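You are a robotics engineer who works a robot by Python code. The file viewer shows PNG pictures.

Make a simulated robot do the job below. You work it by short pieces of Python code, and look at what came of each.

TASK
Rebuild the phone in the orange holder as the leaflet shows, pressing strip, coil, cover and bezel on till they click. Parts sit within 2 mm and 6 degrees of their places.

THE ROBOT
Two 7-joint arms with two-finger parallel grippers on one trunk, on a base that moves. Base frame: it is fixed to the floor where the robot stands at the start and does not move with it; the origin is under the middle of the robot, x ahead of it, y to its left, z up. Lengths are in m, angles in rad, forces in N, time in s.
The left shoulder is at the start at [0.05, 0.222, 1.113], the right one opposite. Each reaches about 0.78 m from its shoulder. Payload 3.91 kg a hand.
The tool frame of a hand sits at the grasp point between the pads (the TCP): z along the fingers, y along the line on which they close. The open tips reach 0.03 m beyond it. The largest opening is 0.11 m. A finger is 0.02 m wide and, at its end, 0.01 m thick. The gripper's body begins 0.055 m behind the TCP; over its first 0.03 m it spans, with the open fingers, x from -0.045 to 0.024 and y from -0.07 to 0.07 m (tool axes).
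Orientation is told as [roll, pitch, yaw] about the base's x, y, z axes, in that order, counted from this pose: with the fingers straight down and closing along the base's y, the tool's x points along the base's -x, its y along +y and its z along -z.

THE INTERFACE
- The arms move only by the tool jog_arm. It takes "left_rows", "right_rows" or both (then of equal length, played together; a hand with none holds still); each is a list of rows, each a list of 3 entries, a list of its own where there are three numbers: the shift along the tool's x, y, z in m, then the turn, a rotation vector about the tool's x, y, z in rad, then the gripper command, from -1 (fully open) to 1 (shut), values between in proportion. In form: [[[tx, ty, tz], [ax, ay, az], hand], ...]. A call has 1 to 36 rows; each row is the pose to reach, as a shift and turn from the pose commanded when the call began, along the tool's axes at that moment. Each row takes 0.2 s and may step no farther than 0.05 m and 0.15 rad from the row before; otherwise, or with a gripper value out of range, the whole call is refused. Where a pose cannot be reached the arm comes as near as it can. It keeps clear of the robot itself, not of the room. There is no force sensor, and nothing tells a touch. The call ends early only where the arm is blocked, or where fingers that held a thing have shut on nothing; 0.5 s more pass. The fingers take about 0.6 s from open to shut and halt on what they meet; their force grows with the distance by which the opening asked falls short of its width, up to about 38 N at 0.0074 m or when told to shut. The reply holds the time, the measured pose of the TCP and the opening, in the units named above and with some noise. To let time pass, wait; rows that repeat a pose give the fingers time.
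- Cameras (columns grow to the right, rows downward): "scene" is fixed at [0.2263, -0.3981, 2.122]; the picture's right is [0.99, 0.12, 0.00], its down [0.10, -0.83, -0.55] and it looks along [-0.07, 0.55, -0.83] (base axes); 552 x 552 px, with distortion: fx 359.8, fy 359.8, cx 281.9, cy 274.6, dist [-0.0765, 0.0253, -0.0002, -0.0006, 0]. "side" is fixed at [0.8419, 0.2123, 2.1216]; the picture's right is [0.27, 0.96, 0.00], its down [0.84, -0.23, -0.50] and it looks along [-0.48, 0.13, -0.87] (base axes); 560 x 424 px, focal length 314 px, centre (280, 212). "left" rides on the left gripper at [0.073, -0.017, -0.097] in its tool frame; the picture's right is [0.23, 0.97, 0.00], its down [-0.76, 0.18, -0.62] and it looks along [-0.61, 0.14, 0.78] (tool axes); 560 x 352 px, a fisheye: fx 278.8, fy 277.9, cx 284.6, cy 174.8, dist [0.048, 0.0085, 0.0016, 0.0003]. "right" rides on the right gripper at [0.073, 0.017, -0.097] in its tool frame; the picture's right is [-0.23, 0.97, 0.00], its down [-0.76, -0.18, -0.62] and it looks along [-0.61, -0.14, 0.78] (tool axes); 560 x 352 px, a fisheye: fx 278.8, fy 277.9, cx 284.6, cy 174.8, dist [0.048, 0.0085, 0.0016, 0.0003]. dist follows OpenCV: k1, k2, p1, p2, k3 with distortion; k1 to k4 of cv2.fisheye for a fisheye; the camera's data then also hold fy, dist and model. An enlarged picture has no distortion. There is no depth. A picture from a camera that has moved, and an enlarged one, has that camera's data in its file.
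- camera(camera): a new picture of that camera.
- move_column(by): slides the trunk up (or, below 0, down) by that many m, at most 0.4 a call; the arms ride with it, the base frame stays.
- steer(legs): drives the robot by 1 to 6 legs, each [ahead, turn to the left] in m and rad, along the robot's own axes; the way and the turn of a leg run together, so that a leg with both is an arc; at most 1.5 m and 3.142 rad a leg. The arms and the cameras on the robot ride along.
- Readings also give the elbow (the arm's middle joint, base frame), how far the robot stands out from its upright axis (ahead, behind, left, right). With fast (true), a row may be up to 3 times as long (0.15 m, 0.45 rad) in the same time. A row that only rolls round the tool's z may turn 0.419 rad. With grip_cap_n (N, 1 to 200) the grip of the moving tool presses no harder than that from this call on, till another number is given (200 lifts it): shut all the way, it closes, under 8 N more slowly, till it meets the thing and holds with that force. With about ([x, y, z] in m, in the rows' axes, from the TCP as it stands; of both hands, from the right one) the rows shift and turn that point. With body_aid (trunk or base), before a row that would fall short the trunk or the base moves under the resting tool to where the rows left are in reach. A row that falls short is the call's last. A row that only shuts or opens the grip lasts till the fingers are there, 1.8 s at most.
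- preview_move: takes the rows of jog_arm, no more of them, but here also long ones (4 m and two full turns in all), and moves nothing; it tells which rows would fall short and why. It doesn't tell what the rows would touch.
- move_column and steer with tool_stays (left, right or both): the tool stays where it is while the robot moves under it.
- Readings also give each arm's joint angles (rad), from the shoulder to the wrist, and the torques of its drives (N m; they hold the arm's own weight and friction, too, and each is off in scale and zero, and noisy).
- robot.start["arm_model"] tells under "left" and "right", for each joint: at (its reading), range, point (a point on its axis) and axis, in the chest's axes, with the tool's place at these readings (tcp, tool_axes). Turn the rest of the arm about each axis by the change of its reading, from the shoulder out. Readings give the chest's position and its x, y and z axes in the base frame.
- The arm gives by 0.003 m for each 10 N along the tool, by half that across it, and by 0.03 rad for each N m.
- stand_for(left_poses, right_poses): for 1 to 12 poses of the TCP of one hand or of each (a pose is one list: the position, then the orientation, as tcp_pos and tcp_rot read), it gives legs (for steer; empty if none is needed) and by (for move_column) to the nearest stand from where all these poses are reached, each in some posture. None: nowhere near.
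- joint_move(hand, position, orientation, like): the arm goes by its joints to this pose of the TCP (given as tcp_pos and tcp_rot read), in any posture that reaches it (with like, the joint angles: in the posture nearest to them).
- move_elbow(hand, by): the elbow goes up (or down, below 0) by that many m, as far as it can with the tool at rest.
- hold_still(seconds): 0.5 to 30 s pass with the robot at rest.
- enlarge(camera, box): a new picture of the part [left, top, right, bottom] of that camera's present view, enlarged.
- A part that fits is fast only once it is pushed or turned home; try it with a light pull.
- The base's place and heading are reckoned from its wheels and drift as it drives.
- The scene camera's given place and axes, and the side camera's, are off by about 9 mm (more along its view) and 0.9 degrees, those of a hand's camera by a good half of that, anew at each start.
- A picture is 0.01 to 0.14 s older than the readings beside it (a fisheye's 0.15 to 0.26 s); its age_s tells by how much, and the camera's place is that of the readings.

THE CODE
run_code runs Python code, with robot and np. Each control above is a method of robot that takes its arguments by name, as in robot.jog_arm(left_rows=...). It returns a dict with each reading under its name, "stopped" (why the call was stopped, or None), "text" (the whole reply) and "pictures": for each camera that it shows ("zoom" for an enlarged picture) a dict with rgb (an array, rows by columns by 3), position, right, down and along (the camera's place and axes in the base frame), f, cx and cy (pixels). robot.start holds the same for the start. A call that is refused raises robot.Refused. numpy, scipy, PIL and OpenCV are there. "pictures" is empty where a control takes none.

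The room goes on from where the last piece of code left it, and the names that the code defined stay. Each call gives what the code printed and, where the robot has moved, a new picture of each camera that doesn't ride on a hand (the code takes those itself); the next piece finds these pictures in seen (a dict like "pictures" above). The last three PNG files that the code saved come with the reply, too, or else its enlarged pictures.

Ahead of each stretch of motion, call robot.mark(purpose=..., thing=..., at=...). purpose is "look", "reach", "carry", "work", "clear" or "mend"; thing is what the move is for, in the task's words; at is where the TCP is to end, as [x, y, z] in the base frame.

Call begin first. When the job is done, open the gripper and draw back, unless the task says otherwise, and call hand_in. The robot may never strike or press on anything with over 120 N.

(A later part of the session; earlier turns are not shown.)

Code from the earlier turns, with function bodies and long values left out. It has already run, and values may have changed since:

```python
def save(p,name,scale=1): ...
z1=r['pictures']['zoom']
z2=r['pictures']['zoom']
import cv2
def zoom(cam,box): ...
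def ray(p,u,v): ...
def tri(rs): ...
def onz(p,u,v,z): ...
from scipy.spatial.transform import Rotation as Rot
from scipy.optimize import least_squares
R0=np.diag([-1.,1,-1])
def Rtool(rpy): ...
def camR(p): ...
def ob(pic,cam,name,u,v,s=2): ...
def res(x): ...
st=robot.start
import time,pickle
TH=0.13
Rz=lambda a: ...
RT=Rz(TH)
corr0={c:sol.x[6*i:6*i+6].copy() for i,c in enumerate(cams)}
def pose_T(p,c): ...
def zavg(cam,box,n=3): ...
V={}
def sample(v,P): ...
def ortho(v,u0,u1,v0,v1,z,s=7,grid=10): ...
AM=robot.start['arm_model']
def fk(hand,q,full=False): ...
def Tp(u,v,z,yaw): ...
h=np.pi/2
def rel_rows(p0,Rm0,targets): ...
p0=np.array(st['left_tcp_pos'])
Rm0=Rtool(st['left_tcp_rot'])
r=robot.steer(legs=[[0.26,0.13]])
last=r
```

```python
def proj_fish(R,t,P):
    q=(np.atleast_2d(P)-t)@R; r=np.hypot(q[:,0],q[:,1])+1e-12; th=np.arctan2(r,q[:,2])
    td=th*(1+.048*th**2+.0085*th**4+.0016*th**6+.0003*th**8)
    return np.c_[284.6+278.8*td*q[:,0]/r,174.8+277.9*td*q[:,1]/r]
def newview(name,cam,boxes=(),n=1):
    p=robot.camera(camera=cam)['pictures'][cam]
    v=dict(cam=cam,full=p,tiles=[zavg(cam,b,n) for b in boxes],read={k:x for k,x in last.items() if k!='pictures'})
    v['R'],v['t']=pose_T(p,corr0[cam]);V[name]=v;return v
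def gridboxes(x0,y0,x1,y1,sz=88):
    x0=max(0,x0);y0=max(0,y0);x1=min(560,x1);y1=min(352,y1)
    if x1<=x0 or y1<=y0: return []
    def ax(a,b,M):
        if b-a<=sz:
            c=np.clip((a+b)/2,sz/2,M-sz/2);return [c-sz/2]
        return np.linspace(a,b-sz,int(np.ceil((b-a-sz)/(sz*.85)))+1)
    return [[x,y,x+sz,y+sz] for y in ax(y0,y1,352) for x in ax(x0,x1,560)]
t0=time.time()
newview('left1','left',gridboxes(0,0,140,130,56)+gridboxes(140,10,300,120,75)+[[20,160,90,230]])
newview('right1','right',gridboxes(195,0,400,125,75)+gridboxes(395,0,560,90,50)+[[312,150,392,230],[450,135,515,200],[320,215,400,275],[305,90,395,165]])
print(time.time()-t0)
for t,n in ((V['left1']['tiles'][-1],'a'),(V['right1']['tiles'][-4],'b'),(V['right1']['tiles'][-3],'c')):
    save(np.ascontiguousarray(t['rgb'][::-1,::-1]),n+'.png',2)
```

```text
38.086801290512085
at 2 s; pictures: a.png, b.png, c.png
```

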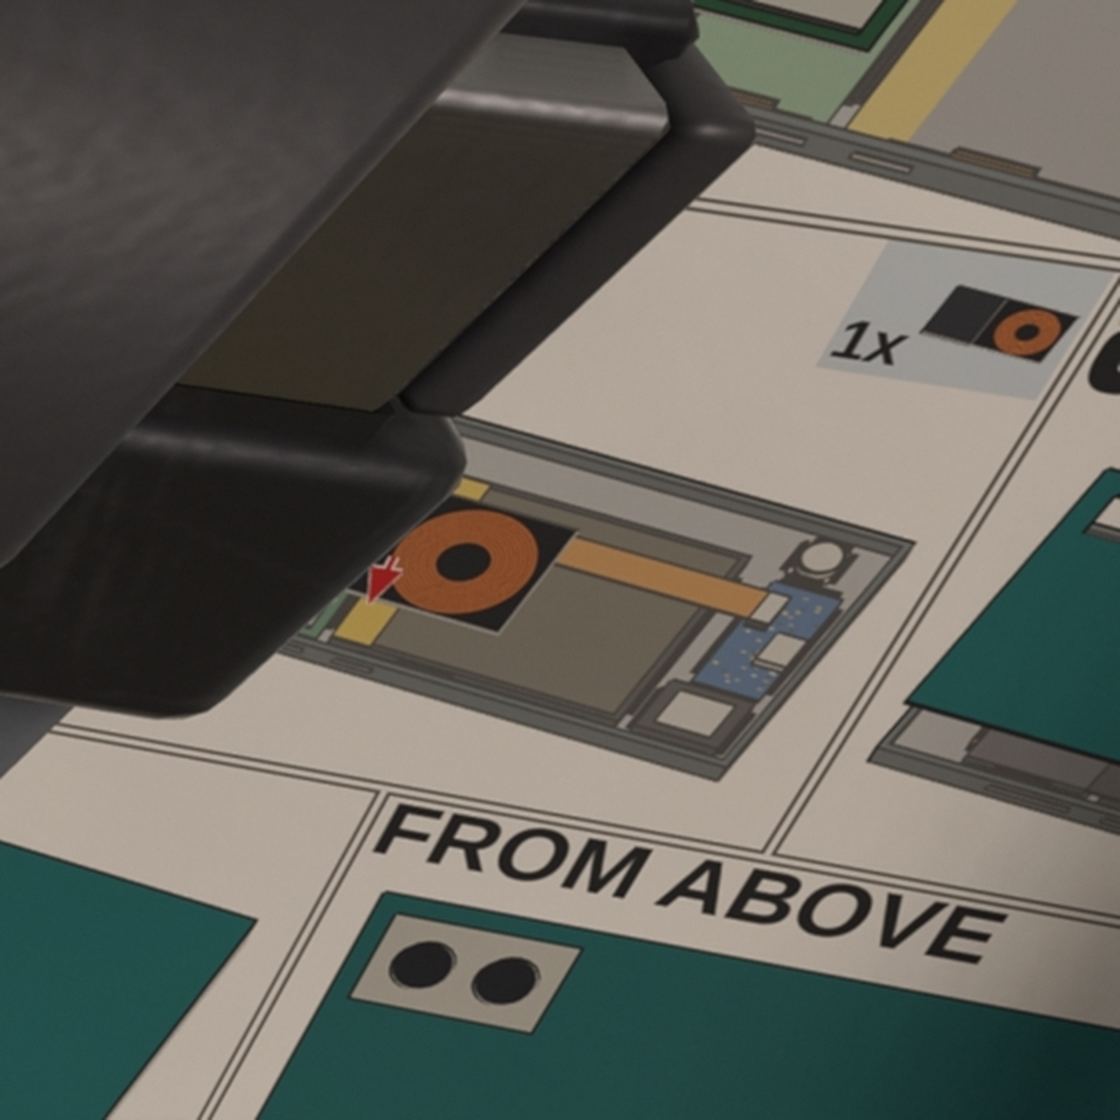

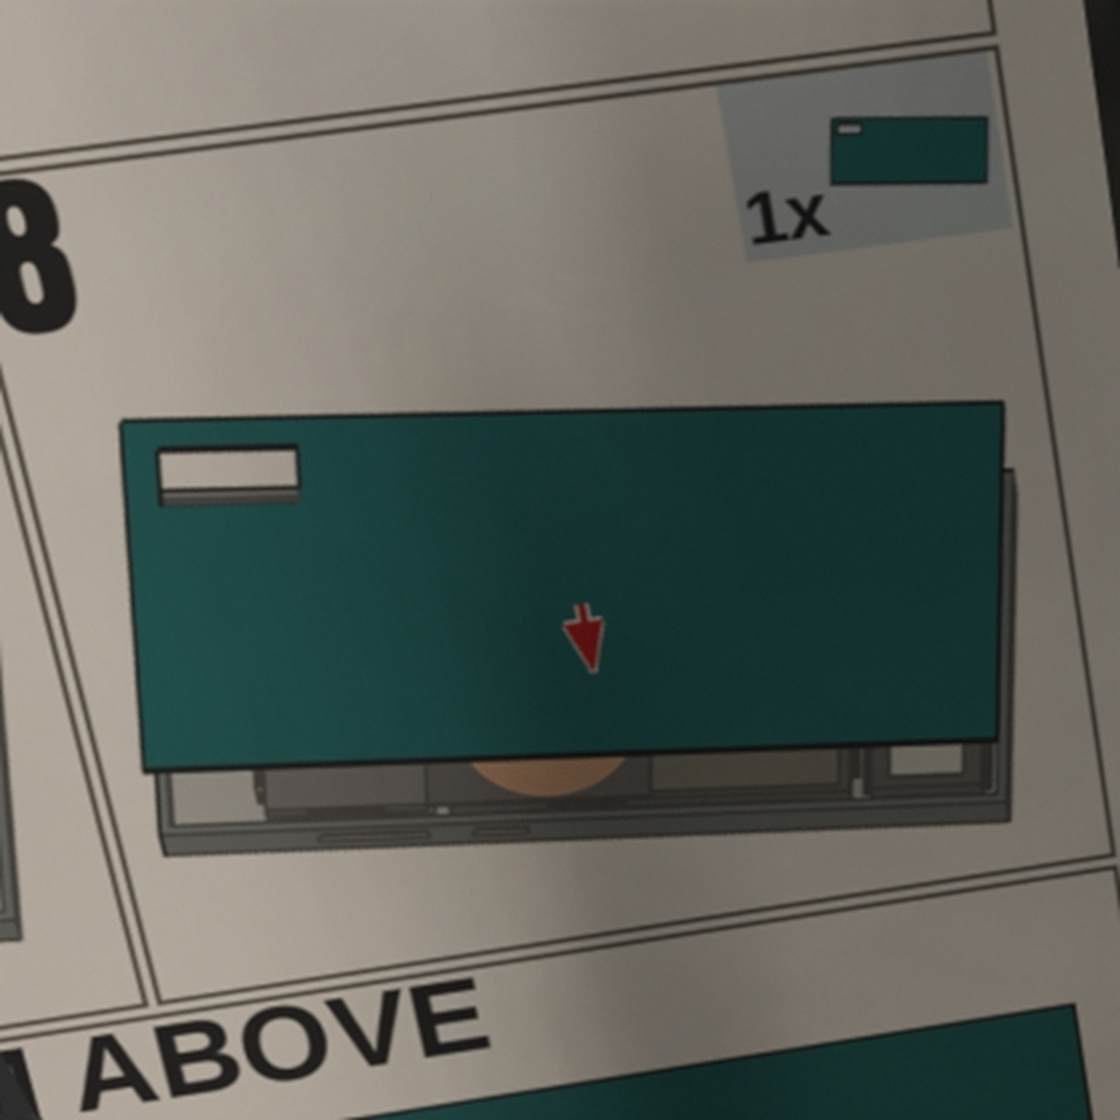

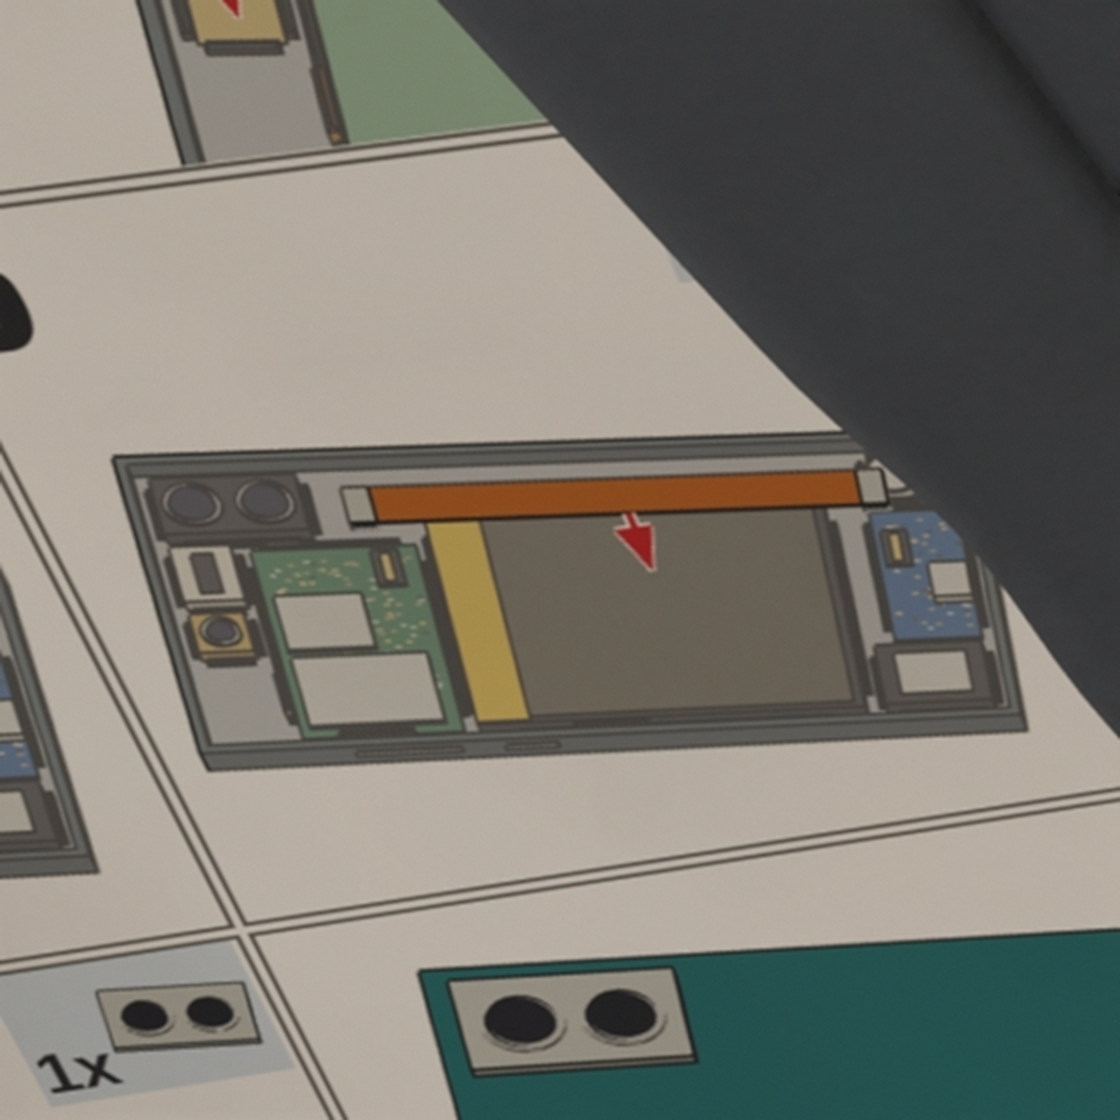

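```python
save(np.vstack([ortho(V[k],605,700,270,445,860.8,6) for k in ('left1','left0')]),'a.png')
save(ortho(V['left1'],580,770,40,250,862,5),'b.png')
save(ortho(V['right1'],580,770,40,250,862,5),'c.png')
```

```text
at 2 s; pictures: a.png, b.png, c.png
```

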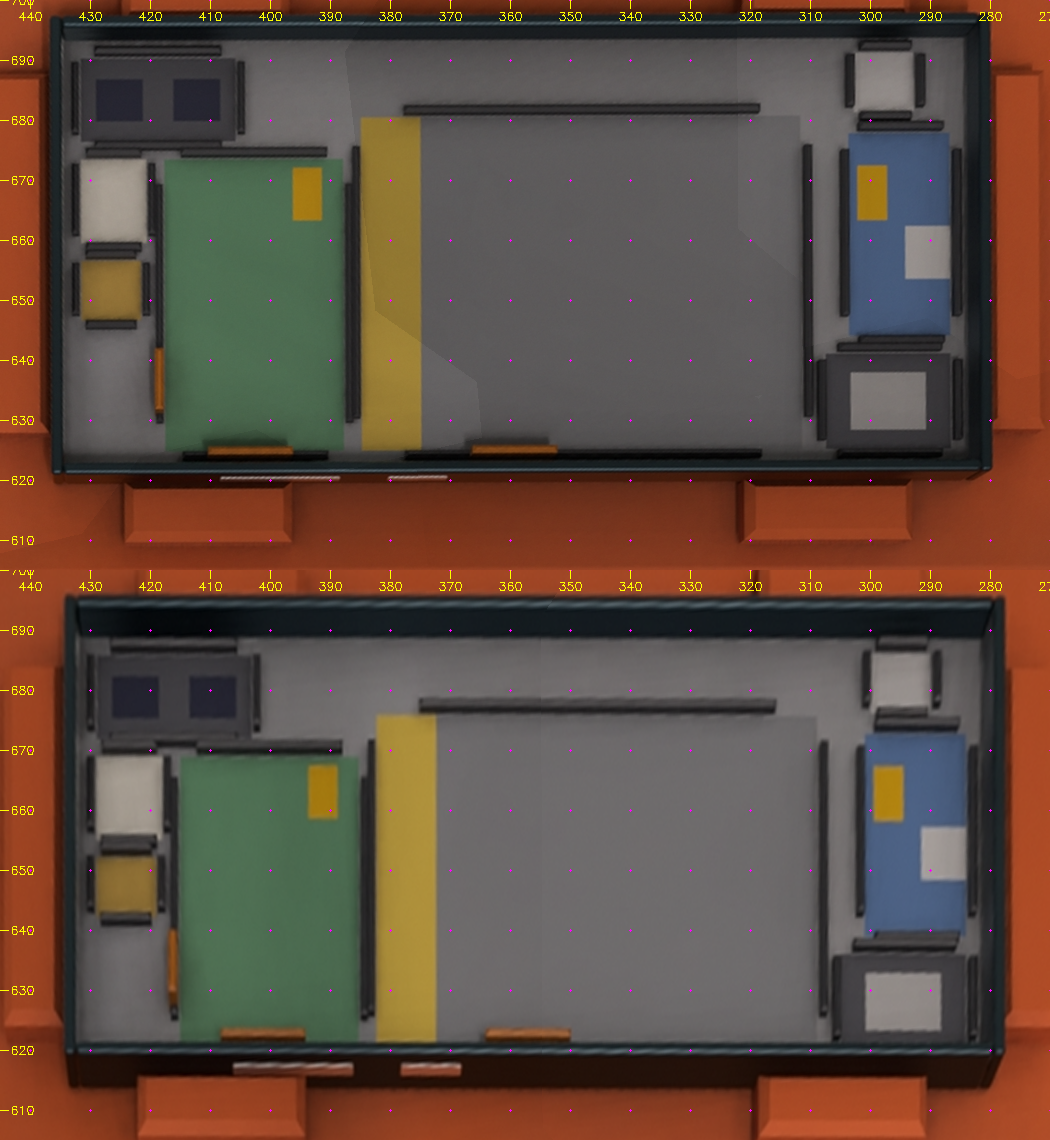

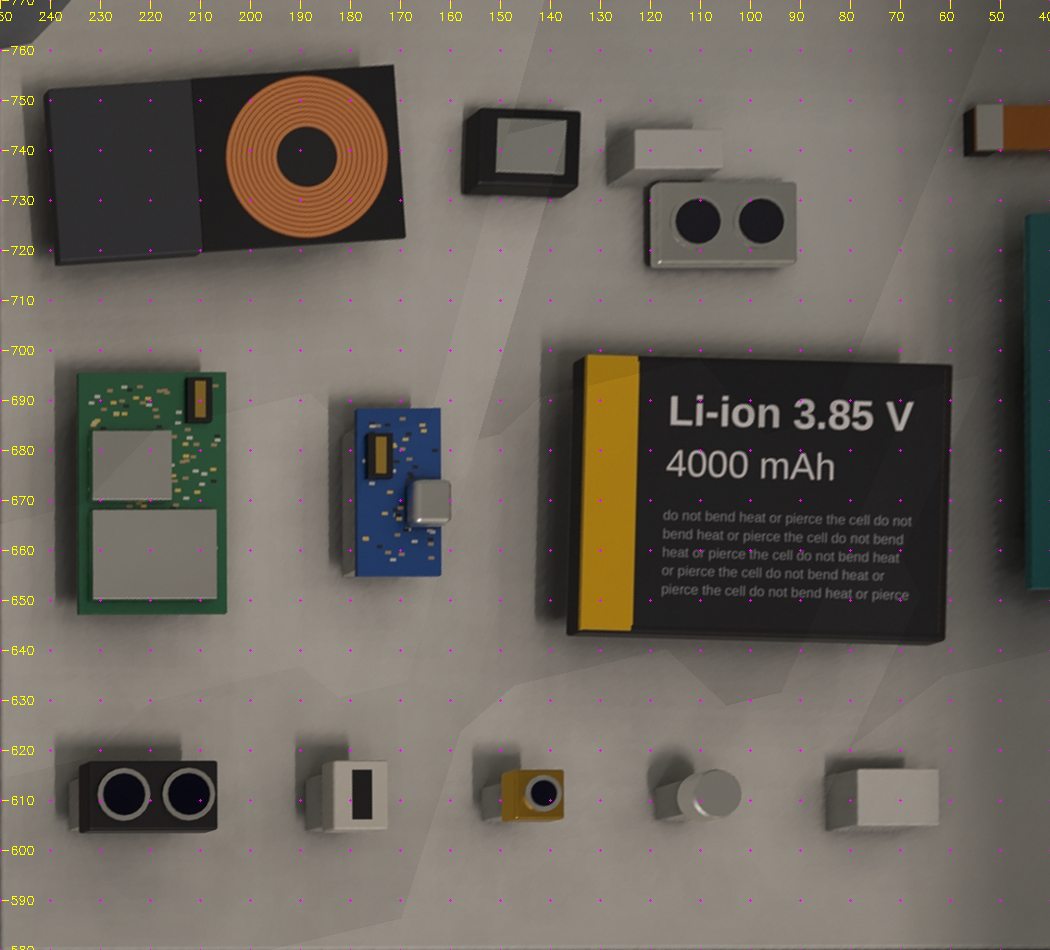

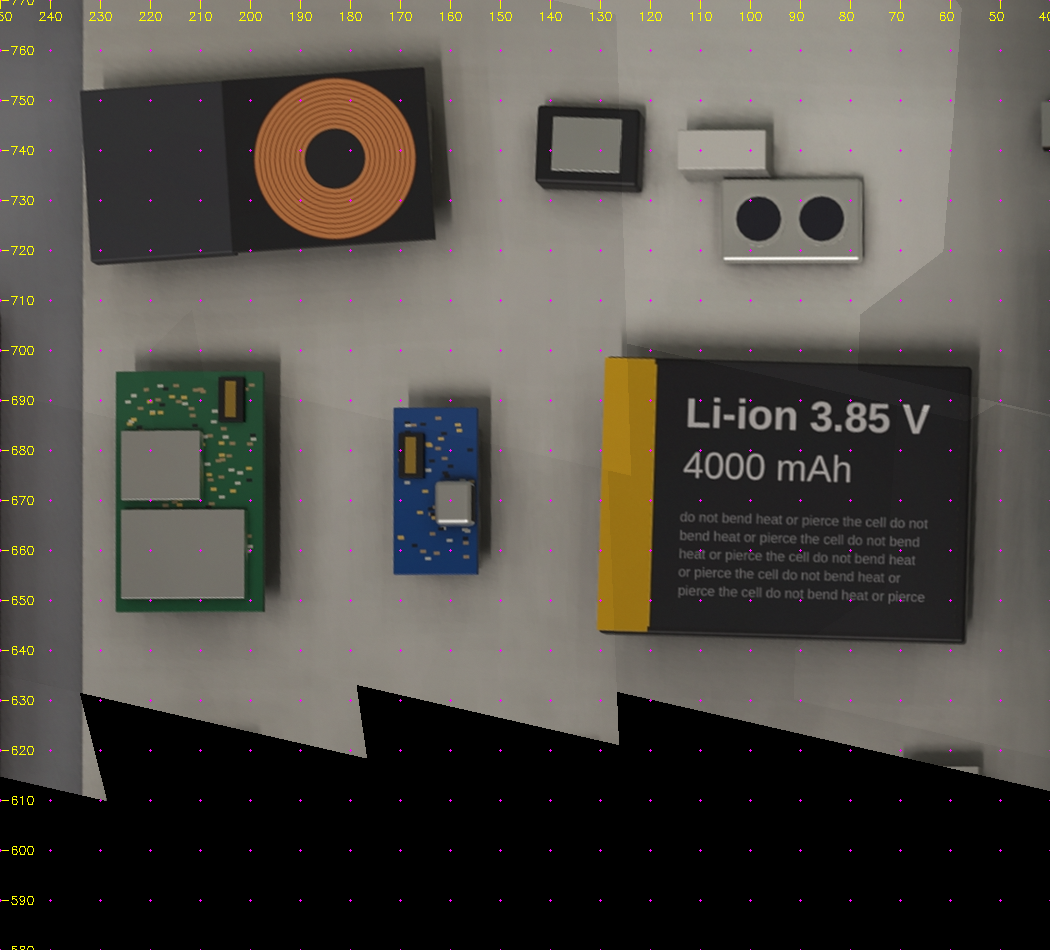

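```python
SH={}
def shp(n,kind,cu,cv,z,du,dv=None,yaw=0.,h=0.,edges='UuVv',fixyaw=False,grp=None):
    SH[n]=dict(kind=kind,circ=dv is None,p=np.array([cu,cv,z,du,dv if dv else du,yaw,h],float),edges=edges,fixyaw=fixyaw,grp=grp or n)
def ph(n,u0,u1,v0,v1,edges='UuVv',z=860.8): shp(n,'flat',(u0+u1)/2,(v0+v1)/2,z,u1-u0,v1-v0,edges=edges,fixyaw=True,grp=n)
ph('ymain',658.5,667.3,389,393.8);ph('ysub',658.4,667.4,294.3,299.2);ph('usbp',648.5,657.3,284,291.4,'UuV');ph('spkp',623.4,632.9,287.9,300.5)
ph('rc1',675.2,682,406,413.7);ph('rc2',675.2,682,418.9,426.6);ph('yband',626,675.8,372.3,382.3,'Uv')
shp('mainpcb','sil',667.4,215,859.5,48,29.7,h=.8,grp='main');shp('sh1','far',654.3,215.6,861,17.8,24.8,grp='main');shp('sh2','far',672.1,220.2,861,13.8,15.8,grp='main')
shp('subpcb','sil',667.7,165.4,859.5,33.6,16.8,h=.8,grp='sub')
shp('batband','far',666,125.6,862.6,55,10,yaw=.025,grp='bat');shp('batbox','sil',665,94,862.5,55.4,73.5,yaw=.025,h=4,grp='bat')
shp('coilo','flat',734.3,185,861.3,32.4,grp='coil');shp('coili','flat',734.3,185,861.3,12,grp='coil')
shp('rl1','flat',605,223.6,864,8.2,grp='rcam');shp('rl2','flat',605,210.7,864,8.2,grp='rcam');shp('rbox','sil',605.2,217,862.5,13.8,25.8,h=4,grp='rcam')
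shp('earslot','flat',605.2,175.3,862,9.9,4,grp='ear');shp('flens','flat',605.3,139.3,863,5.3,grp='fcam')
shp('spkw','flat',738.5,135.6,854,11,14,grp='spk')
shp('bz1','flat',724,101,852,8.9,grp='bez');shp('bz2','flat',724,88.2,852,8.9,grp='bez')
shp('cover','sil',685.8,-39.9,858.9,75.6,155.3,yaw=-.002,h=.8)
shp('stripo','far',744,-7,853,8.9,89.3,yaw=-.01,grp='strip')
def lsamples(s):
    p=s['p']
    if s['circ']:
        n=int(np.clip(p[3]*3,16,48));a=np.arange(n)*2*np.pi/n
        return np.c_[.5*np.cos(a),.5*np.sin(a),np.cos(a),np.sin(a)]
    o=[]
    for e in s['edges']:
        L=p[4] if e in 'Uu' else p[3]; n=int(np.clip(L/1.2,4,24)); m=.5-min(.2,1.0/L); g=1 if e.isupper() else -1
        for t in np.linspace(-m,m,n): o.append([.5*g,t,g,0] if e in 'Uu' else [t,.5*g,0,g])
    return np.array(o)
def sworld(p,circ,L,low):
    c,s=np.cos(p[5]),np.sin(p[5]);a=L[:,0]*p[3];b=L[:,1]*(p[3] if circ else p[4])
    P=np.c_[p[0]+c*a-s*b,p[1]+s*a+c*b,p[2]-p[6]*low]
    N=np.c_[c*L[:,2]-s*L[:,3],s*L[:,2]+c*L[:,3],np.zeros(len(L))]
    return P,N,np.c_[-N[:,1],N[:,0],N[:,2]]
from scipy.ndimage import gaussian_filter1d
def hidden(v,P): return np.zeros(len(P),bool)
def edge_at(v,P,N,Tn,win,mincon=14,pol=0):
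    R=v['R'];t=v['t']*1000
    q=(np.array([P-N*win*1.5,P+N*win*1.5,P,P+Tn*.1])-t)@R
    if (q[:,2]<5).any(): return None
    xy=q[:,:2]/q[:,2:];best=None;bs=0
    for tl in v['tiles']:
        uv=xy*tl['f']+[tl['cx'],tl['cy']];h,w=tl['rgb'].shape[:2]
        m=min(uv.min(),w-1-uv[:,0].max(),h-1-uv[:,1].max())
        if m>6 and tl['f']+m>bs: bs=tl['f']+m;best=tl,uv
    if best is None: return None
    tl,uv=best;tg=uv[3]-uv[2];tg/=np.linalg.norm(tg);nm=np.array([-tg[1],tg[0]]);W=(uv[1]-uv[0])@nm/2
    if W<0: nm=-nm;W=-W
    Wp=max(W/1.5,2.0);ss=np.arange(-Wp-4,Wp+4.01,.25);tt=np.arange(-2,2.1,1)
    G=uv[2]+ss[None,:,None]*nm+tt[:,None,None]*tg
    pr=cv2.remap(tl['rgb'],G[...,0].astype(np.float32),G[...,1].astype(np.float32),cv2.INTER_LINEAR,borderMode=cv2.BORDER_REPLICATE).astype(float).mean(0)
    gv=gaussian_filter1d(pr,3,axis=0,order=1)*4;g=np.linalg.norm(gv,axis=1)
    if pol: g=g*(gv.sum(1)*pol>0)
    pk=[i for i in range(1,len(g)-1) if g[i]>=g[i-1] and g[i]>g[i+1] and abs(ss[i])<=Wp]
    if not pk: return None
    i=max(pk,key=lambda i:g[i]*np.exp(-.5*(ss[i]/Wp)**2))
    if g[i]*3<mincon: return None
    s=ss[i]+.25*.5*(g[i-1]-g[i+1])/(g[i-1]-2*g[i]+g[i+1])
    x=(uv[2]+s*nm-[tl['cx'],tl['cy']])/tl['f'];d=np.r_[x,1.];n2=d@d
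    return d/np.sqrt(n2),min(tl['f']*n2**.75,1900)
def measure(vn,names,win):
    v=V[vn];out=[]
    for n in names:
        s=SH[n];L=lsamples(s);P,N,Tn=sworld(s['p'],s['circ'],L,np.zeros(len(L)))
        near=((v['t']*1000-P)*N).sum(1)>0
        low=(near&(s['kind']=='sil'))*1.
        P,N,Tn=sworld(s['p'],s['circ'],L,low)
        ok=~hidden(v,P)
        if s['kind']=='far': ok&=~near
        if s['kind']=='near': ok&=near
        w=min(win,.45*min(s['p'][3],s['p'][4]))
        ms=[(i,edge_at(v,P[i],N[i],Tn[i],w,pol=s.get('pol',0))) for i in np.where(ok)[0]];ms=[m for m in ms if m[1]]
        if len(ms)>=3:
            I=[m[0] for m in ms];out.append(dict(v=vn,s=n,L=L[I],low=low[I],d=np.array([m[1][0] for m in ms]),f=np.array([m[1][1] for m in ms])))
    return out
def mres(m,R,t,p):
    P,N,Tn=sworld(p,SH[m['s']]['circ'],m['L'],m['low']);n=np.cross(P-t,Tn);n/=np.linalg.norm(n,axis=1)[:,None]
    return ((m['d']@R.T)*n).sum(1)*m['f']
def adjust(ms,fv,fs,iters=8,c=1.5,anchor=(),vprior=(30,.05)):
    iv={n:6*i for i,n in enumerate(fv)};i_s={n:6*len(fv)+7*i for i,n in enumerate(fs)};n=6*len(fv)+7*len(fs)
    acc=np.zeros(n);pr=np.zeros(n)
    for k in fv: pr[iv[k]:iv[k]+6]=1/np.array([vprior[0]]*3+[vprior[1]]*3)**2
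    for k in fs:
        s=SH[k];sg=np.array([3,3,3,1,1,1e-6 if s['fixyaw'] or s['circ'] else .05,1.])
        for a,j in anchor:
            if a==k: sg[j]=1e-3
        pr[i_s[k]:i_s[k]+7]=1/sg**2
    for it in range(iters):
        H=np.diag(pr);g=pr*acc;cc=c*max(1,8/2**it)
        for m in ms:
            v=V[m['v']];R=v['R'];t=v['t']*1000;p=SH[m['s']]['p'];r=mres(m,R,t,p);m['r']=r;J=[];I=[]
            if m['v'] in iv:
                for j in range(3): J.append((mres(m,R,t+np.eye(3)[j]*1e-3,p)-r)/1e-3)
                for j in range(3): J.append((mres(m,R+np.cross(np.eye(3)[j]*1e-6,R.T).T,t,p)-r)/1e-6)
                I+=range(iv[m['v']],iv[m['v']]+6)
            if m['s'] in i_s:
                for j in range(7): J.append((mres(m,R,t,p+np.eye(7)[j]*1e-5)-r)/1e-5)
                I+=range(i_s[m['s']],i_s[m['s']]+7)
            if not I: continue
            J=np.array(J).T;w=1/(1+(r/cc)**2)**2
            H[np.ix_(I,I)]+=J.T@(J*w[:,None]);g[I]+=J.T@(w*r)
        dx=-np.linalg.solve(H,g);acc+=dx
        for k in fv: d=dx[iv[k]:iv[k]+6];V[k]['t']=V[k]['t']+d[:3]/1000;V[k]['R']=Rot.from_rotvec(d[3:]).as_matrix()@V[k]['R']
        for k in fs: SH[k]['p']=SH[k]['p']+dx[i_s[k]:i_s[k]+7]
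    C=np.linalg.inv(H);sd=np.sqrt(np.diag(C))
    for k in fs: SH[k]['sd']=sd[i_s[k]:i_s[k]+7]
    for k in fv: V[k]['C']=C[iv[k]:iv[k]+6,iv[k]:iv[k]+6]
def report(ms):
    for vn in dict.fromkeys(m['v'] for m in ms):
        print(vn,' '.join('%s:%d/%.1f'%(m['s'],len(m['r']),np.median(abs(m['r']))) for m in ms if m['v']==vn))
V['left1']['t']=V['left1']['t']-np.array([.0048,.0025,0]);V['right1']['t']=V['right1']['t']-np.array([.0045,-.0008,0])
alln=list(SH);phn=alln[:7]
vis={'side0':alln,'scene0':alln,'left0':phn,'left1':alln,'right1':[n for n in alln if n not in('rl1','rl2','rbox','earslot','flens','spkp')],'right0':phn+['mainpcb','sh1','sh2','rl1','rl2','rbox','earslot','flens','cover','stripo']}
ms=sum([measure(k,vis[k],2.5) for k in vis],[]);adjust(ms,['left1','right1'],[],c=4,vprior=(3,.005))
ANCH=[('ymain',0),('ymain',1),('ymain',2),('cover',1)]
for win in (2,1.2,.8):
    ms=sum([measure(k,vis[k],win) for k in vis],[]);adjust(ms,list(vis),alln,anchor=ANCH)
report(ms)
for n in alln: print(n,SH[n]['p'].round(3),SH[n]['sd'][[2,6]].round(2))
for k in vis: print(k,V[k]['t'])
```

```text
side0 ymain:22/0.0 ysub:22/0.1 usbp:19/0.1 spkp:36/0.0 rc1:22/0.1 rc2:22/0.1 yband:32/0.1 mainpcb:96/0.2 sh1:35/0.1 sh2:24/0.1 subpcb:76/0.1 batband:32/0.1 batbox:96/0.4 coilo:48/0.1 coili:36/0.1 rl1:24/0.3 rl2:24/0.4 rbox:61/0.1 earslot:24/0.1 flens:16/0.4 spkw:40/0.1 bz1:27/0.1 bz2:27/0.2 cover:96/0.1 stripo:31/0.1
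scene0 ymain:22/0.1 ysub:22/0.1 usbp:19/0.1 spkp:36/0.0 rc1:22/0.0 rc2:22/0.1 yband:32/0.0 mainpcb:93/0.2 sh1:35/0.1 sh2:24/0.1 subpcb:76/0.2 batband:32/0.1 batbox:94/0.1 coilo:48/0.1 coili:36/0.2 rl1:24/0.5 rl2:24/0.3 rbox:64/0.1 earslot:24/0.1 flens:16/0.4 spkw:40/0.1 bz1:27/0.2 bz2:27/0.2 cover:96/0.1 stripo:31/0.0
left0 ymain:22/0.0 ysub:22/0.0 usbp:19/0.1 spkp:36/0.1 rc1:22/0.0 rc2:22/0.1 yband:32/0.1
left1 ymain:22/0.0 ysub:22/0.1 usbp:19/0.1 spkp:36/0.0 rc1:22/0.0 rc2:22/0.1 yband:32/0.0 mainpcb:96/0.1 sh1:35/0.0 sh2:24/0.1 subpcb:71/0.1 batband:32/0.1 batbox:96/0.1 coilo:48/0.0 coili:36/0.1 rl1:24/0.1 rl2:24/0.1 rbox:64/0.1 earslot:24/0.1 flens:16/0.2 spkw:40/0.1 bz1:27/0.2 bz2:27/0.2 cover:55/0.1 stripo:31/0.1
right1 ymain:22/0.0 ysub:22/0.1 usbp:19/0.2 rc1:22/0.0 rc2:22/0.1 yband:32/0.0 mainpcb:96/0.1 sh1:35/0.1 sh2:24/0.1 subpcb:76/0.1 batband:32/0.1 batbox:96/0.1 coilo:48/0.1 coili:36/0.1 spkw:40/0.1 bz1:27/0.1 bz2:27/0.1 cover:96/0.2 stripo:38/0.2
right0 ymain:22/0.1 ysub:22/0.1 usbp:19/0.1 spkp:36/0.0 rc1:22/0.1 rc2:22/0.1 yband:32/0.1 mainpcb:96/0.2 sh1:35/0.1 sh2:24/0.1 rl1:24/0.1 rl2:24/0.1 rbox:64/0.1 earslot:24/0.1 flens:16/0.1 cover:96/0.1 stripo:38/0.1
ymain [662.9   391.4   860.8     8.873   4.889   0.      0.   ] [0. 1.]
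ysub [662.747 296.845 860.82    9.155   4.988   0.      0.   ] [0.14 1.  ]
usbp [652.745 287.689 860.873   8.875   7.399   0.      0.   ] [0.16 1.  ]
spkp [627.914 294.344 860.958   9.617  12.604   0.      0.   ] [0.16 1.  ]
rc1 [678.68  409.832 860.771   6.997   7.815   0.      0.   ] [0.13 1.  ]
rc2 [678.689 422.778 860.732   6.992   7.82    0.      0.   ] [0.13 1.  ]
yband [650.849 377.453 860.819  49.797   9.992   0.      0.   ] [0.1 1. ]
mainpcb [666.678 215.196 860.447  48.683  29.495   0.      0.636] [0.22 0.19]
sh1 [653.703 215.704 861.988  18.006  24.608   0.001   0.   ] [0.23 1.  ]
sh2 [671.604 220.198 861.94   14.047  15.633   0.001   0.   ] [0.26 1.  ]
subpcb [666.689 165.39  860.238  33.917  16.885   0.      0.07 ] [0.29 0.26]
batband [665.248 125.519 863.553  54.842  10.311  -0.031   0.   ] [0.43 1.  ]
batbox [664.211  94.047 863.181  55.488  73.53   -0.03    2.929] [0.36 0.2 ]
coilo [733.654 184.915 861.757  32.461  32.4    -0.      0.   ] [0.25 1.  ]
coili [733.646 184.914 861.76   12.108  12.     -0.      0.   ] [0.25 1.  ]
rl1 [605.049 223.761 864.772   8.253   8.2    -0.      0.   ] [0.22 1.  ]
rl2 [605.047 210.812 864.767   8.255   8.2    -0.      0.   ] [0.23 1.  ]
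rbox [605.026 217.293 863.535  13.839  25.801   0.      3.53 ] [0.24 0.21]
earslot [605.055 175.438 863.609   9.9     3.954  -0.002   0.   ] [0.26 1.  ]
flens [605.039 139.557 864.218   5.053   5.3     0.      0.   ] [0.29 1.  ]
spkw [738.349 135.831 856.889  11.105  14.07   -0.042   0.   ] [0.29 1.  ]
bz1 [723.472 100.882 855.9     9.073   8.9    -0.      0.   ] [0.32 1.  ]
bz2 [723.464  87.93  855.919   9.077   8.9    -0.      0.   ] [0.33 1.  ]
cover [684.614 -39.9   860.664  75.625 155.421  -0.      0.257] [0.45 0.21]
stripo [743.515  -7.206 855.181   8.877  89.655   0.008   0.   ] [0.47 1.  ]
side0 [0.8628 0.1071 2.1333]
scene0 [ 0.1839 -0.4191  2.1227]
left0 [0.3332 0.3967 1.2086]
left1 [0.5359 0.4206 1.2087]
right1 [0.5828 0.0023 1.243 ]
right0 [ 0.3253 -0.0234  1.2433]
at 2 s; pictures: none, as the robot has not moved
```

```python
shp('mat','sil',676.3,57.5,852.8,199,369.5,h=2,edges='uVv')
shp('ped1','far',606.1,63.9,859.8,11.5,16);shp('ped2','far',737.2,107.7,859.8,8.2,17.8);shp('ped3','far',603,-10,859.8,6,8);shp('ped4','far',603,-73.8,859.8,6,8)
shp('wall','far',652.7,356.8,865.6,75.6,155.4,fixyaw=True)
shp('earbox','sil',605.05,175.44,863.5,13.9,10.9,h=3.7,grp='ear');shp('fbox','sil',605.04,139.55,863.3,9.9,9.9,h=3.5,grp='fcam');shp('vib','sil',605.05,103.6,863.3,9.8,h=3.5)
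shp('spkbox','sil',738.35,135.83,856.8,16,20.6,yaw=-.042,h=4,grp='spk');shp('bezbox','sil',723.47,94.4,855.4,16.6,28.2,h=1.5,grp='bez')
shp('stripbox','far',743.515,-7.2,855.3,8.9,99.6,yaw=.008,grp='strip',edges='Vv')
shp('coilbox','far',732.8,200.3,861.7,34.3,69.2,yaw=.062,grp='coil')
shp('mcon','flat',685.2,206.3,861.6,7,2,grp='main');shp('scon','flat',673.3,169.8,861.4,7,2,grp='sub');shp('usb','far',663.2,160.8,863,8.8,7.2,grp='sub')
shp('ribb','sil',676.9,345.7,862,1.2,59.5,h=1.2,fixyaw=True);shp('ribb2','sil',648,307.9,862,45,1.2,h=1.2,fixyaw=True)
for n,a in dict(green=(620.4,668.8,385.3,415),blue=(639.4,673.1,284,300.7),fcamp=(642,651.8,419.3,429.2),earp=(655,668.8,418.3,429.2),vibp=(676.7,686.5,290,299.7)).items(): ph(n,*a)
new=[n for n in SH if n not in alln]
vis2={'side0':new,'scene0':new,'left0':['wall','ribb','ribb2','ped1','ped3','ped4'],'left1':new,'right1':['mat','ped2','ped4','spkbox','bezbox','stripbox','coilbox','mcon','scon','usb','wall','ribb','ribb2'],'right0':['mat','ped3','ped4','wall','earbox','fbox','stripbox','mcon','ribb','ribb2']}
for win in (2,1.2,.7,.5):
    ms2=sum([measure(k,vis2[k],win) for k in vis2],[]);adjust(ms2,[],new)
report(ms2)
for n in new: print(n,SH[n]['p'].round(3),SH[n]['sd'][[2,6]].round(2))
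def persp(v,c,half,px=1000):
    """look at table point c (mm) from the view's camera, upright"""
    c=np.array(c,float);a=c-v['t']*1000;a/=np.linalg.norm(a);r=np.cross(a,[0,0,1.]);r/=np.linalg.norm(r);d=np.cross(a,r)
    if np.isscalar(half): half=(half,half)
    s=px/2/half[0];X,Y=np.meshgrid((np.arange(px)-px/2)/s,(np.arange(int(2*half[1]*s))-half[1]*s)/s)
    return sample(v,(c+X[...,None]*r+Y[...,None]*d)/1000).clip(0,255).astype(np.uint8)
def gam(im,g=.65): return (255*(im/255.)**g).astype(np.uint8)
save(gam(persp(V['left1'],[730,110,855],(30,30))),'a.png')
save(gam(np.vstack([persp(V['left1'],[738,38,855],(22,11)),persp(V['right0'],[743,30,855],(22,11))])),'b.png')
save(gam(np.vstack([persp(V['left1'],[732,215,860],(40,25)),persp(V['right0'],[732,215,860],(40,20))])),'c.png')
```

```text
side0 mat:70/0.2 ped1:22/0.1 ped2:26/0.1 ped3:11/0.1 ped4:11/0.0 wall:47/0.5 earbox:36/0.3 fbox:32/1.1 vib:26/0.4 spkbox:58/0.1 bezbox:72/0.9 stripbox:7/0.1 coilbox:48/0.1 mcon:20/0.1 scon:20/0.0 usb:11/0.1 ribb:56/0.2 ribb2:56/0.1 green:94/0.2 blue:76/0.3 fcamp:32/0.2 earp:40/0.1 vibp:32/0.3
scene0 mat:69/0.2 ped1:22/0.0 ped2:20/0.1 ped3:9/0.2 ped4:11/0.1 wall:48/0.8 earbox:36/0.2 fbox:32/0.1 vib:26/0.3 spkbox:58/0.1 bezbox:70/0.3 stripbox:3/0.4 coilbox:48/0.1 mcon:20/0.1 scon:20/0.1 usb:11/0.2 ribb:56/0.0 ribb2:52/0.1 green:95/0.4 blue:76/0.1 fcamp:32/0.2 earp:40/0.1 vibp:32/0.1
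left0 wall:58/0.1 ribb:56/0.1 ribb2:56/0.1 ped1:22/0.2 ped3:9/0.3 ped4:3/0.2
left1 mat:38/0.2 ped1:22/0.2 ped2:15/0.2 ped3:6/0.1 wall:60/0.3 earbox:33/0.2 fbox:32/0.1 vib:21/0.2 spkbox:58/0.1 bezbox:61/0.2 stripbox:7/0.0 coilbox:48/0.0 mcon:20/0.1 scon:20/0.0 usb:11/0.1 ribb:56/0.1 ribb2:56/0.2 green:96/0.2 blue:76/0.2 fcamp:32/0.1 earp:40/0.1 vibp:32/0.1
right1 mat:40/0.3 ped2:20/0.1 ped4:11/0.2 spkbox:58/0.1 bezbox:72/0.5 stripbox:14/0.1 coilbox:48/0.1 mcon:20/0.0 scon:20/0.1 usb:11/0.1 wall:22/0.3 ribb:56/0.1 ribb2:56/0.2
right0 mat:67/0.2 ped3:8/0.1 ped4:5/0.1 wall:36/0.1 earbox:35/0.2 fbox:32/0.1 stripbox:11/0.4 mcon:20/0.1 ribb:56/0.1 ribb2:56/0.1
mat [674.519  57.726 851.645 199.099 368.723  -0.     -0.453] [0.16 0.3 ]
ped1 [604.849  63.908 859.449  11.571  16.416  -0.008   0.   ] [0.2 1. ]
ped2 [736.414 107.578 859.159   7.84   17.69   -0.001   0.   ] [0.34 1.  ]
ped3 [602.893  -9.888 861.343   6.234   7.764   0.005   0.   ] [0.27 1.  ]
ped4 [602.787 -73.569 861.877   6.008   8.025   0.005   0.   ] [0.43 1.  ]
wall [653.696 356.682 864.096  77.091 158.636   0.      0.   ] [0.08 1.  ]
earbox [605.171 175.459 863.585  12.816  10.235  -0.001   4.198] [0.16 0.29]
fbox [605.031 139.629 863.29    9.735   9.602  -0.009   3.55 ] [0.16 0.29]
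vib [605.029 103.895 863.614   8.965   9.8     0.      4.458] [0.24 0.36]
spkbox [738.491 135.883 856.264  15.586  20.832  -0.041   4.153] [0.14 0.26]
bezbox [723.665  94.245 855.52   15.948  27.94   -0.001   2.419] [0.13 0.22]
stripbox [743.515  -7.206 855.146   8.9    99.907   0.011   0.   ] [0.18 1.  ]
coilbox [732.675 200.693 861.124  35.048  70.073   0.067   0.   ] [0.27 1.  ]
mcon [685.187 206.243 861.397   7.345   2.181  -0.006   0.   ] [0.08 1.  ]
scon [673.745 169.874 861.414   7.362   2.178  -0.005   0.   ] [0.09 1.  ]
usb [663.654 160.761 864.003   8.302   6.025  -0.      0.   ] [0.48 1.  ]
ribb [676.625 345.621 862.115   1.326  59.429   0.      1.283] [0.09 0.14]
ribb2 [647.841 307.883 862.066  45.139   1.32   -0.      1.119] [0.08 0.15]
green [644.069 400.374 861.219  49.577  30.351   0.      0.   ] [0.15 1.  ]
blue [655.883 292.363 861.364  33.953  16.954  -0.      0.   ] [0.12 1.  ]
fcamp [646.951 424.305 861.065  10.01   10.384   0.      0.   ] [0.26 1.  ]
earp [661.848 423.803 861.004  13.88   11.184   0.      0.   ] [0.23 1.  ]
vibp [681.297 294.868 861.217   9.868   9.911   0.      0.   ] [0.18 1.  ]
at 2 s; pictures: a.png, b.png, c.png
```

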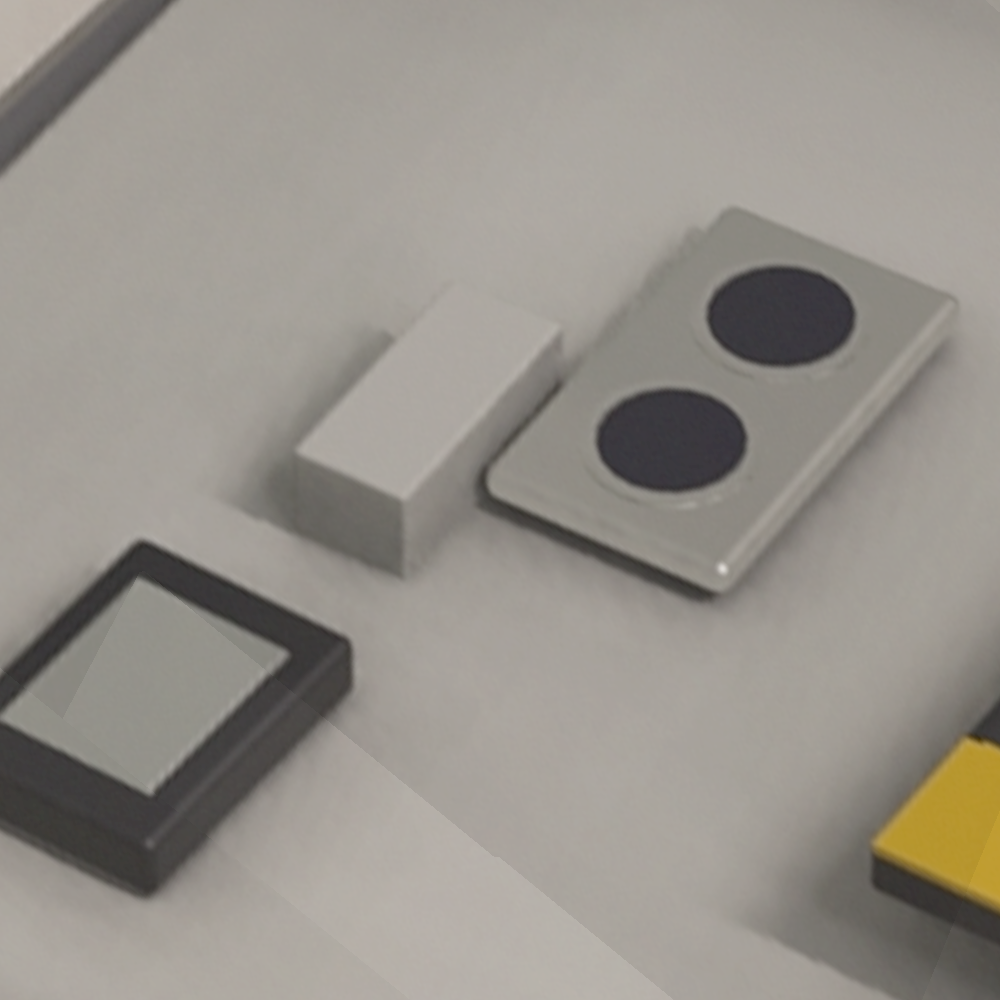

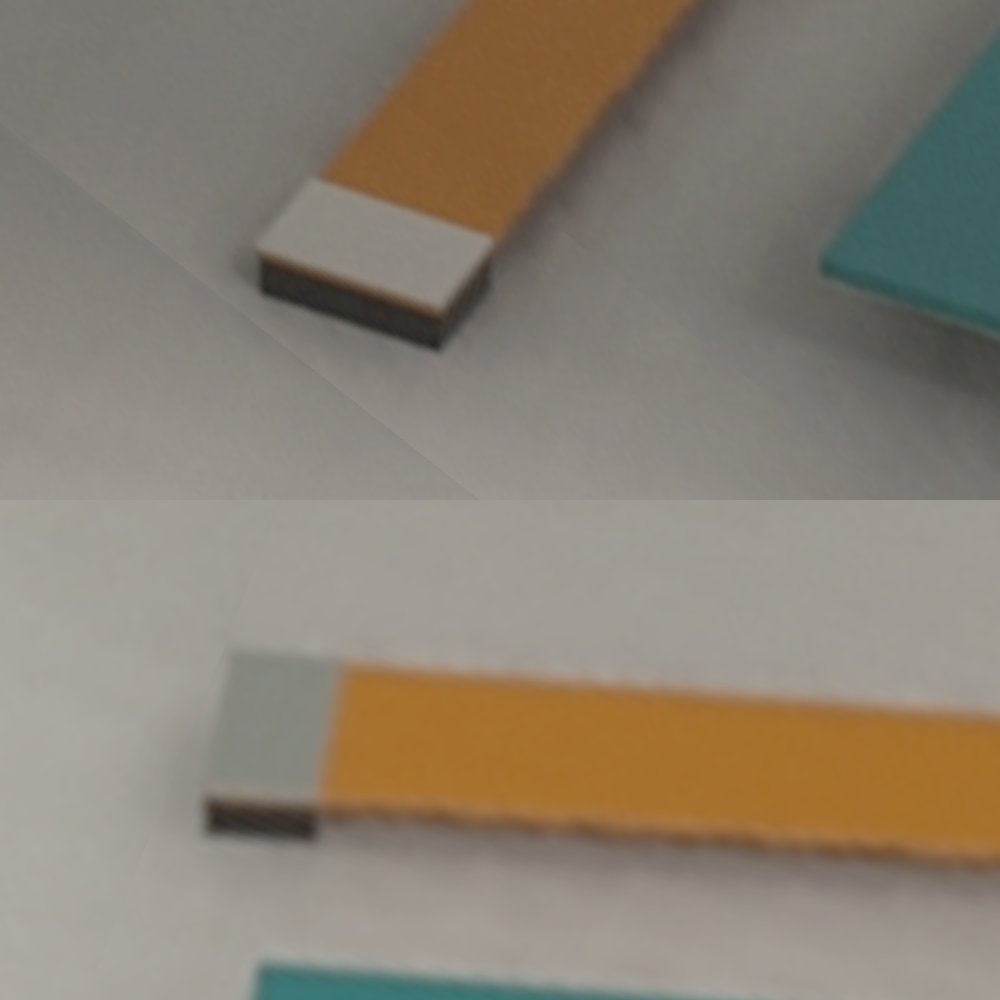

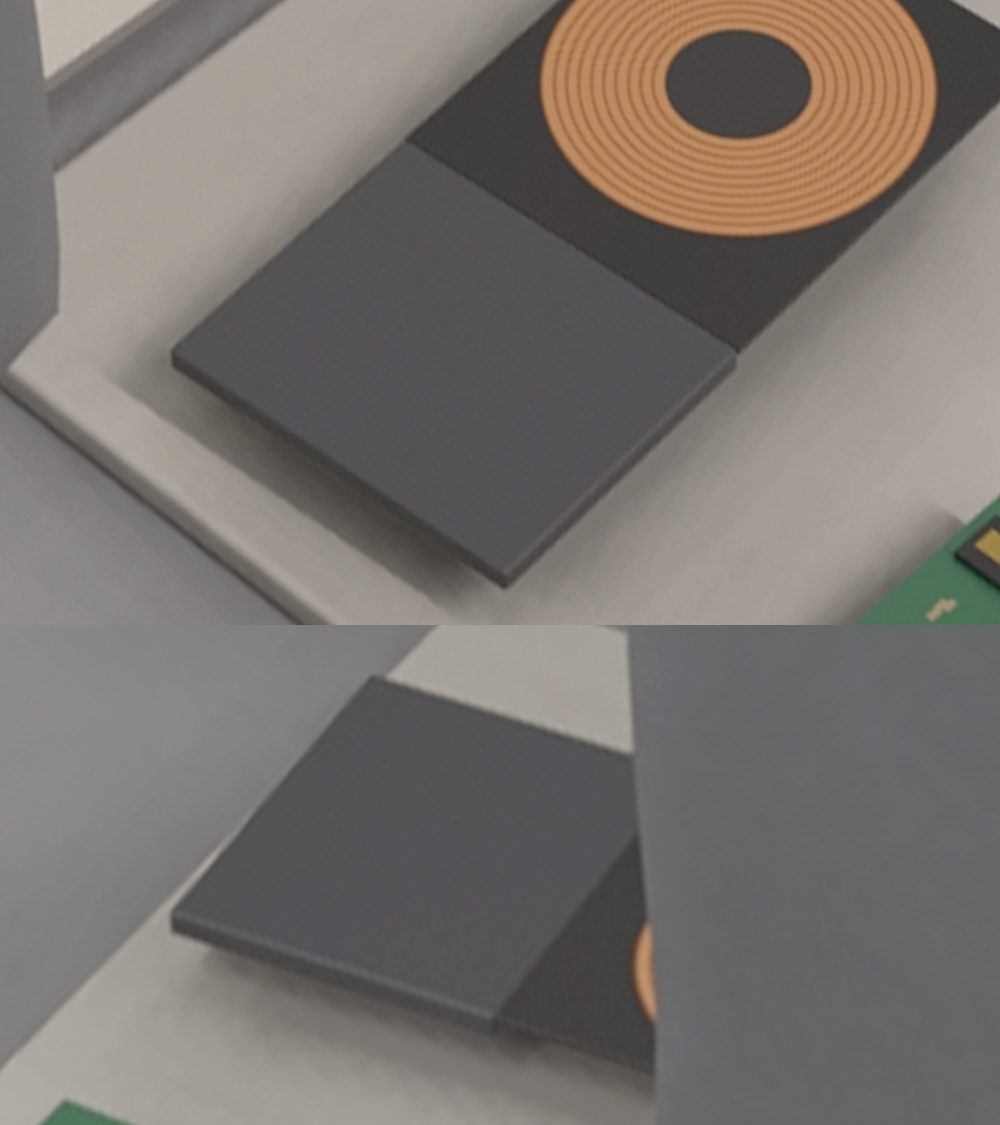

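```python
def chest(r): 
    A=np.array(r['chest axes']).T;U,_,Vt=np.linalg.svd(A);return np.array(r['chest position']),U@Vt
def ik(hand,p,Rm,q0,elz=None):
    cp,cR=chest(last);pc=cR.T@(p-cp);Rc=cR.T@Rm;rg=np.array(AM[hand]['range'])
    def f(q):
        a,b,pts,_=fk(hand,q,True)
        return np.r_[(a-pc)*100,Rot.from_matrix(b.T@Rc).as_rotvec()*30,(q-q0)*.05,0 if elz is None else (pts[3][2]-elz)*5]
    s=least_squares(f,np.clip(q0,rg[:,0]+.06,rg[:,1]-.06),bounds=(rg[:,0]+.05,rg[:,1]-.05));return s.x,np.linalg.norm(s.fun[:6]),fk(hand,s.x,True)[2][3]
Ry=lambda a:Rot.from_rotvec([0,a,0]).as_matrix()
Rx=lambda a:Rot.from_rotvec([a,0,0]).as_matrix()
def OT(yaw,tilt=0,roll=0): return Rz(yaw)@Ry(-tilt)@Rx(roll)@R0   # tilt>0: fingers point away from the camera side
q=np.array([1.0,1.0,1.2,1.7,1.5,-1.6,0.2])
for u,v,z,y in [(620,370,1000,0),(605,140,930,0),(605,140,890,h),(605,140,890,-h),(647,424,895,h),(647,424,895,-h),(740,135,881,0),(745,-7,881,h),(745,-7,881,-h),(686,-40,885,-h)]:
    print((u,v,z,round(y,2)),*ik('left',RT@np.array([u,v,z])/1000,RT@OT(y),q,elz=0.0))
qr=np.array(last['right_joint angles'])
pr=V['right1']['full'];Rr=Rtool(last['right_tcp_rot']);Rcr=Rr.T@camR(pr)
for u,v,z,y,tl in [(620,-230,980,.6,.45),(620,-230,980,.5,.6),(640,-240,980,.3,.5),(600,-230,1000,.7,.5),(620,-230,970,.8,.6)]:
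    O=OT(y,tl);p=np.array([u,v,z])/1000
    print((u,v,z,y,tl),*ik('right',RT@p,RT@O,qr),proj_fish(O@Rcr,p+O@np.array([.073,.017,-.097]),np.array([[.615,.28,.865],[.69,.43,.865],[.745,-.007,.855]])).round().tolist())
```

```text
(620, 370, 1000, 0) [-1.1019  1.707   1.3287  1.9668  1.7152 -1.7516  0.5333] 0.0031398266774983535 [0.1054 0.5144 0.0227]
(605, 140, 930, 0) [ 1.5578  0.8536 -1.5285  2.2066  1.583  -1.602   1.3485] 0.00035003420707200515 [ 0.2607  0.4334 -0.0019]
(605, 140, 890, 1.57) [ 1.5727  0.8475 -1.6966  2.2     1.4981 -1.4696  2.9223] 0.0005589818505577593 [ 0.2619  0.4322 -0.0021]
(605, 140, 890, -1.57) [ 1.5731  0.8473 -1.6971  2.1999  1.4982 -1.4693 -0.2192] 0.0003241689760630034 [ 0.2619  0.4321 -0.002 ]
(647, 424, 895, 1.57) [ 1.3681  1.4416 -1.438   1.7726  1.5315 -1.5089  1.8967] 0.000619816205593929 [ 0.1074  0.5148 -0.0091]
(647, 424, 895, -1.57) [ 1.3694  1.4415 -1.4395  1.7725  1.5316 -1.5087 -1.2448] 0.000579156924911445 [ 0.1074  0.5148 -0.009 ]
(740, 135, 881, 0) [ 1.5733  0.6179 -1.7096  1.6075  1.5675 -1.4334  0.9851] 0.00030949346908819335 [ 0.3041  0.3785 -0.0022]
(745, -7, 881, 1.57) [ 1.5741  0.1954 -1.7168  1.3435  1.6067 -1.4299  2.7116] 0.00043305516220887996 [ 0.3458  0.2606 -0.002 ]
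(745, -7, 881, -1.57) [ 1.5739  0.1953 -1.7165  1.3433  1.6065 -1.4301 -0.43  ] 0.00039008576379868714 [ 0.3458  0.2605 -0.002 ]
(686, -40, 885, -1.57) [ 1.5739  0.1682 -1.6974  1.5414  1.5773 -1.4449 -0.2027] 0.0003185158088107509 [ 0.3468  0.2524 -0.0016]
(620, -230, 980, 0.6, 0.45) [ 1.7052  1.3295 -1.5431  2.4233 -1.6531  1.2574 -2.6107] 0.00032720991195868735 [ 0.1396 -0.5064  0.0127] [[546.0, 140.0], [537.0, 168.0], [391.0, 147.0]]
(620, -230, 980, 0.5, 0.6) [ 1.6872  1.3909 -1.5673  2.4633 -1.7894  1.137  -2.5036] 1.3485249494313767 [ 0.1223 -0.5114  0.0086] [[566.0, 100.0], [556.0, 127.0], [403.0, 112.0]]
(640, -240, 980, 0.3, 0.5) [ 1.7072  1.2909 -1.5652  2.4261 -1.8234  1.3027 -2.2576] 0.00030972710902201227 [ 0.1504 -0.5027  0.0139] [[629.0, 73.0], [622.0, 108.0], [454.0, 104.0]]
(600, -230, 1000, 0.7, 0.5) [ 1.7711  1.4114 -1.5232  2.4633 -1.5366  1.2351 -2.7533] 0.3980225221148515 [ 0.1153 -0.5128  0.0143] [[508.0, 140.0], [499.0, 166.0], [360.0, 139.0]]
(620, -230, 970, 0.8, 0.6) [ 1.6776  1.4641 -1.6183  2.4326 -1.6342  1.0101 -2.9365] 0.0003945704105836128 [ 0.1013 -0.516   0.0046] [[495.0, 142.0], [481.0, 163.0], [353.0, 137.0]]
at 2 s; pictures: none, as the robot has not moved
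```

```python
from scipy.spatial.transform import Slerp
def G(w): return float(np.clip(1-2*w/110.,-1,1))
def ease(n):
    s=np.arange(1,n+1)/n;return .5*s*s*(3-2*s)+.5*(s-np.sin(2*np.pi*s)/(2*np.pi))
pl=V['left1']['full'];Rl=Rtool(last['left_tcp_rot']);Rcl=Rl.T@camR(pl);tcl=np.array([.073,-.017,-.097])
for u,v,z,y in [(630,370,990,-.8),(650,360,980,-.8),(650,350,975,-1.0),(640,350,975,-1.2)]:
    O=OT(y);print(proj_fish(O@Rcl,np.array([u,v,z])/1000+O@tcl,np.array([[.615,.28,.865],[.69,.28,.865],[.69,.434,.865],[.615,.434,.865],[.605,.14,.863]])).round().tolist())
pR=RT@np.array([.655,-.27,.985]);OR=RT@OT(.78,.55)
print(ik('right',pR,OR,qr))
p0=np.array(last['right_tcp_pos']);sl=Slerp([0,1],Rot.from_matrix([Rr,OR]))
rows=rel_rows(p0,Rr,[(p0+(pR-p0)*s,sl(min(s,1)).as_matrix(),-1) for s in ease(12)])
pv=robot.preview_move(right_rows=rows)['text'];print(pv)
if 'short' not in pv:
    robot.mark(purpose='clear',thing='right hand away from the phone parts',at=list(map(float,pR)))
    last=robot.jog_arm(right_rows=rows);print(last['text'],last['stopped'])
    save(robot.camera(camera='right')['pictures']['right'],'a.png',2)
```

```text
[[192.0, 118.0], [242.0, 173.0], [383.0, 98.0], [344.0, 22.0], [106.0, 175.0]]
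[[182.0, 101.0], [236.0, 161.0], [388.0, 78.0], [346.0, -6.0], [93.0, 164.0]]
[[195.0, 113.0], [260.0, 164.0], [400.0, 52.0], [338.0, -27.0], [121.0, 191.0]]
[[215.0, 133.0], [286.0, 172.0], [403.0, 38.0], [324.0, -28.0], [158.0, 216.0]]
(array([ 1.9572,  1.4047, -1.8449,  2.3014, -1.5708,  1.0782, -2.952 ]), np.float64(2.276956103616389), array([ 0.1151, -0.5125,  0.0207]))
right hand would fall short: row 11, 12 (row 11: joint 7 at its end (1 is at the shoulder); short by 0.009 m and 0.035 rad; another posture of the arm reaches the last pose; with body_aid the robot looks for a place from which the rows are in reach)
at 2 s; pictures: scene, side
```

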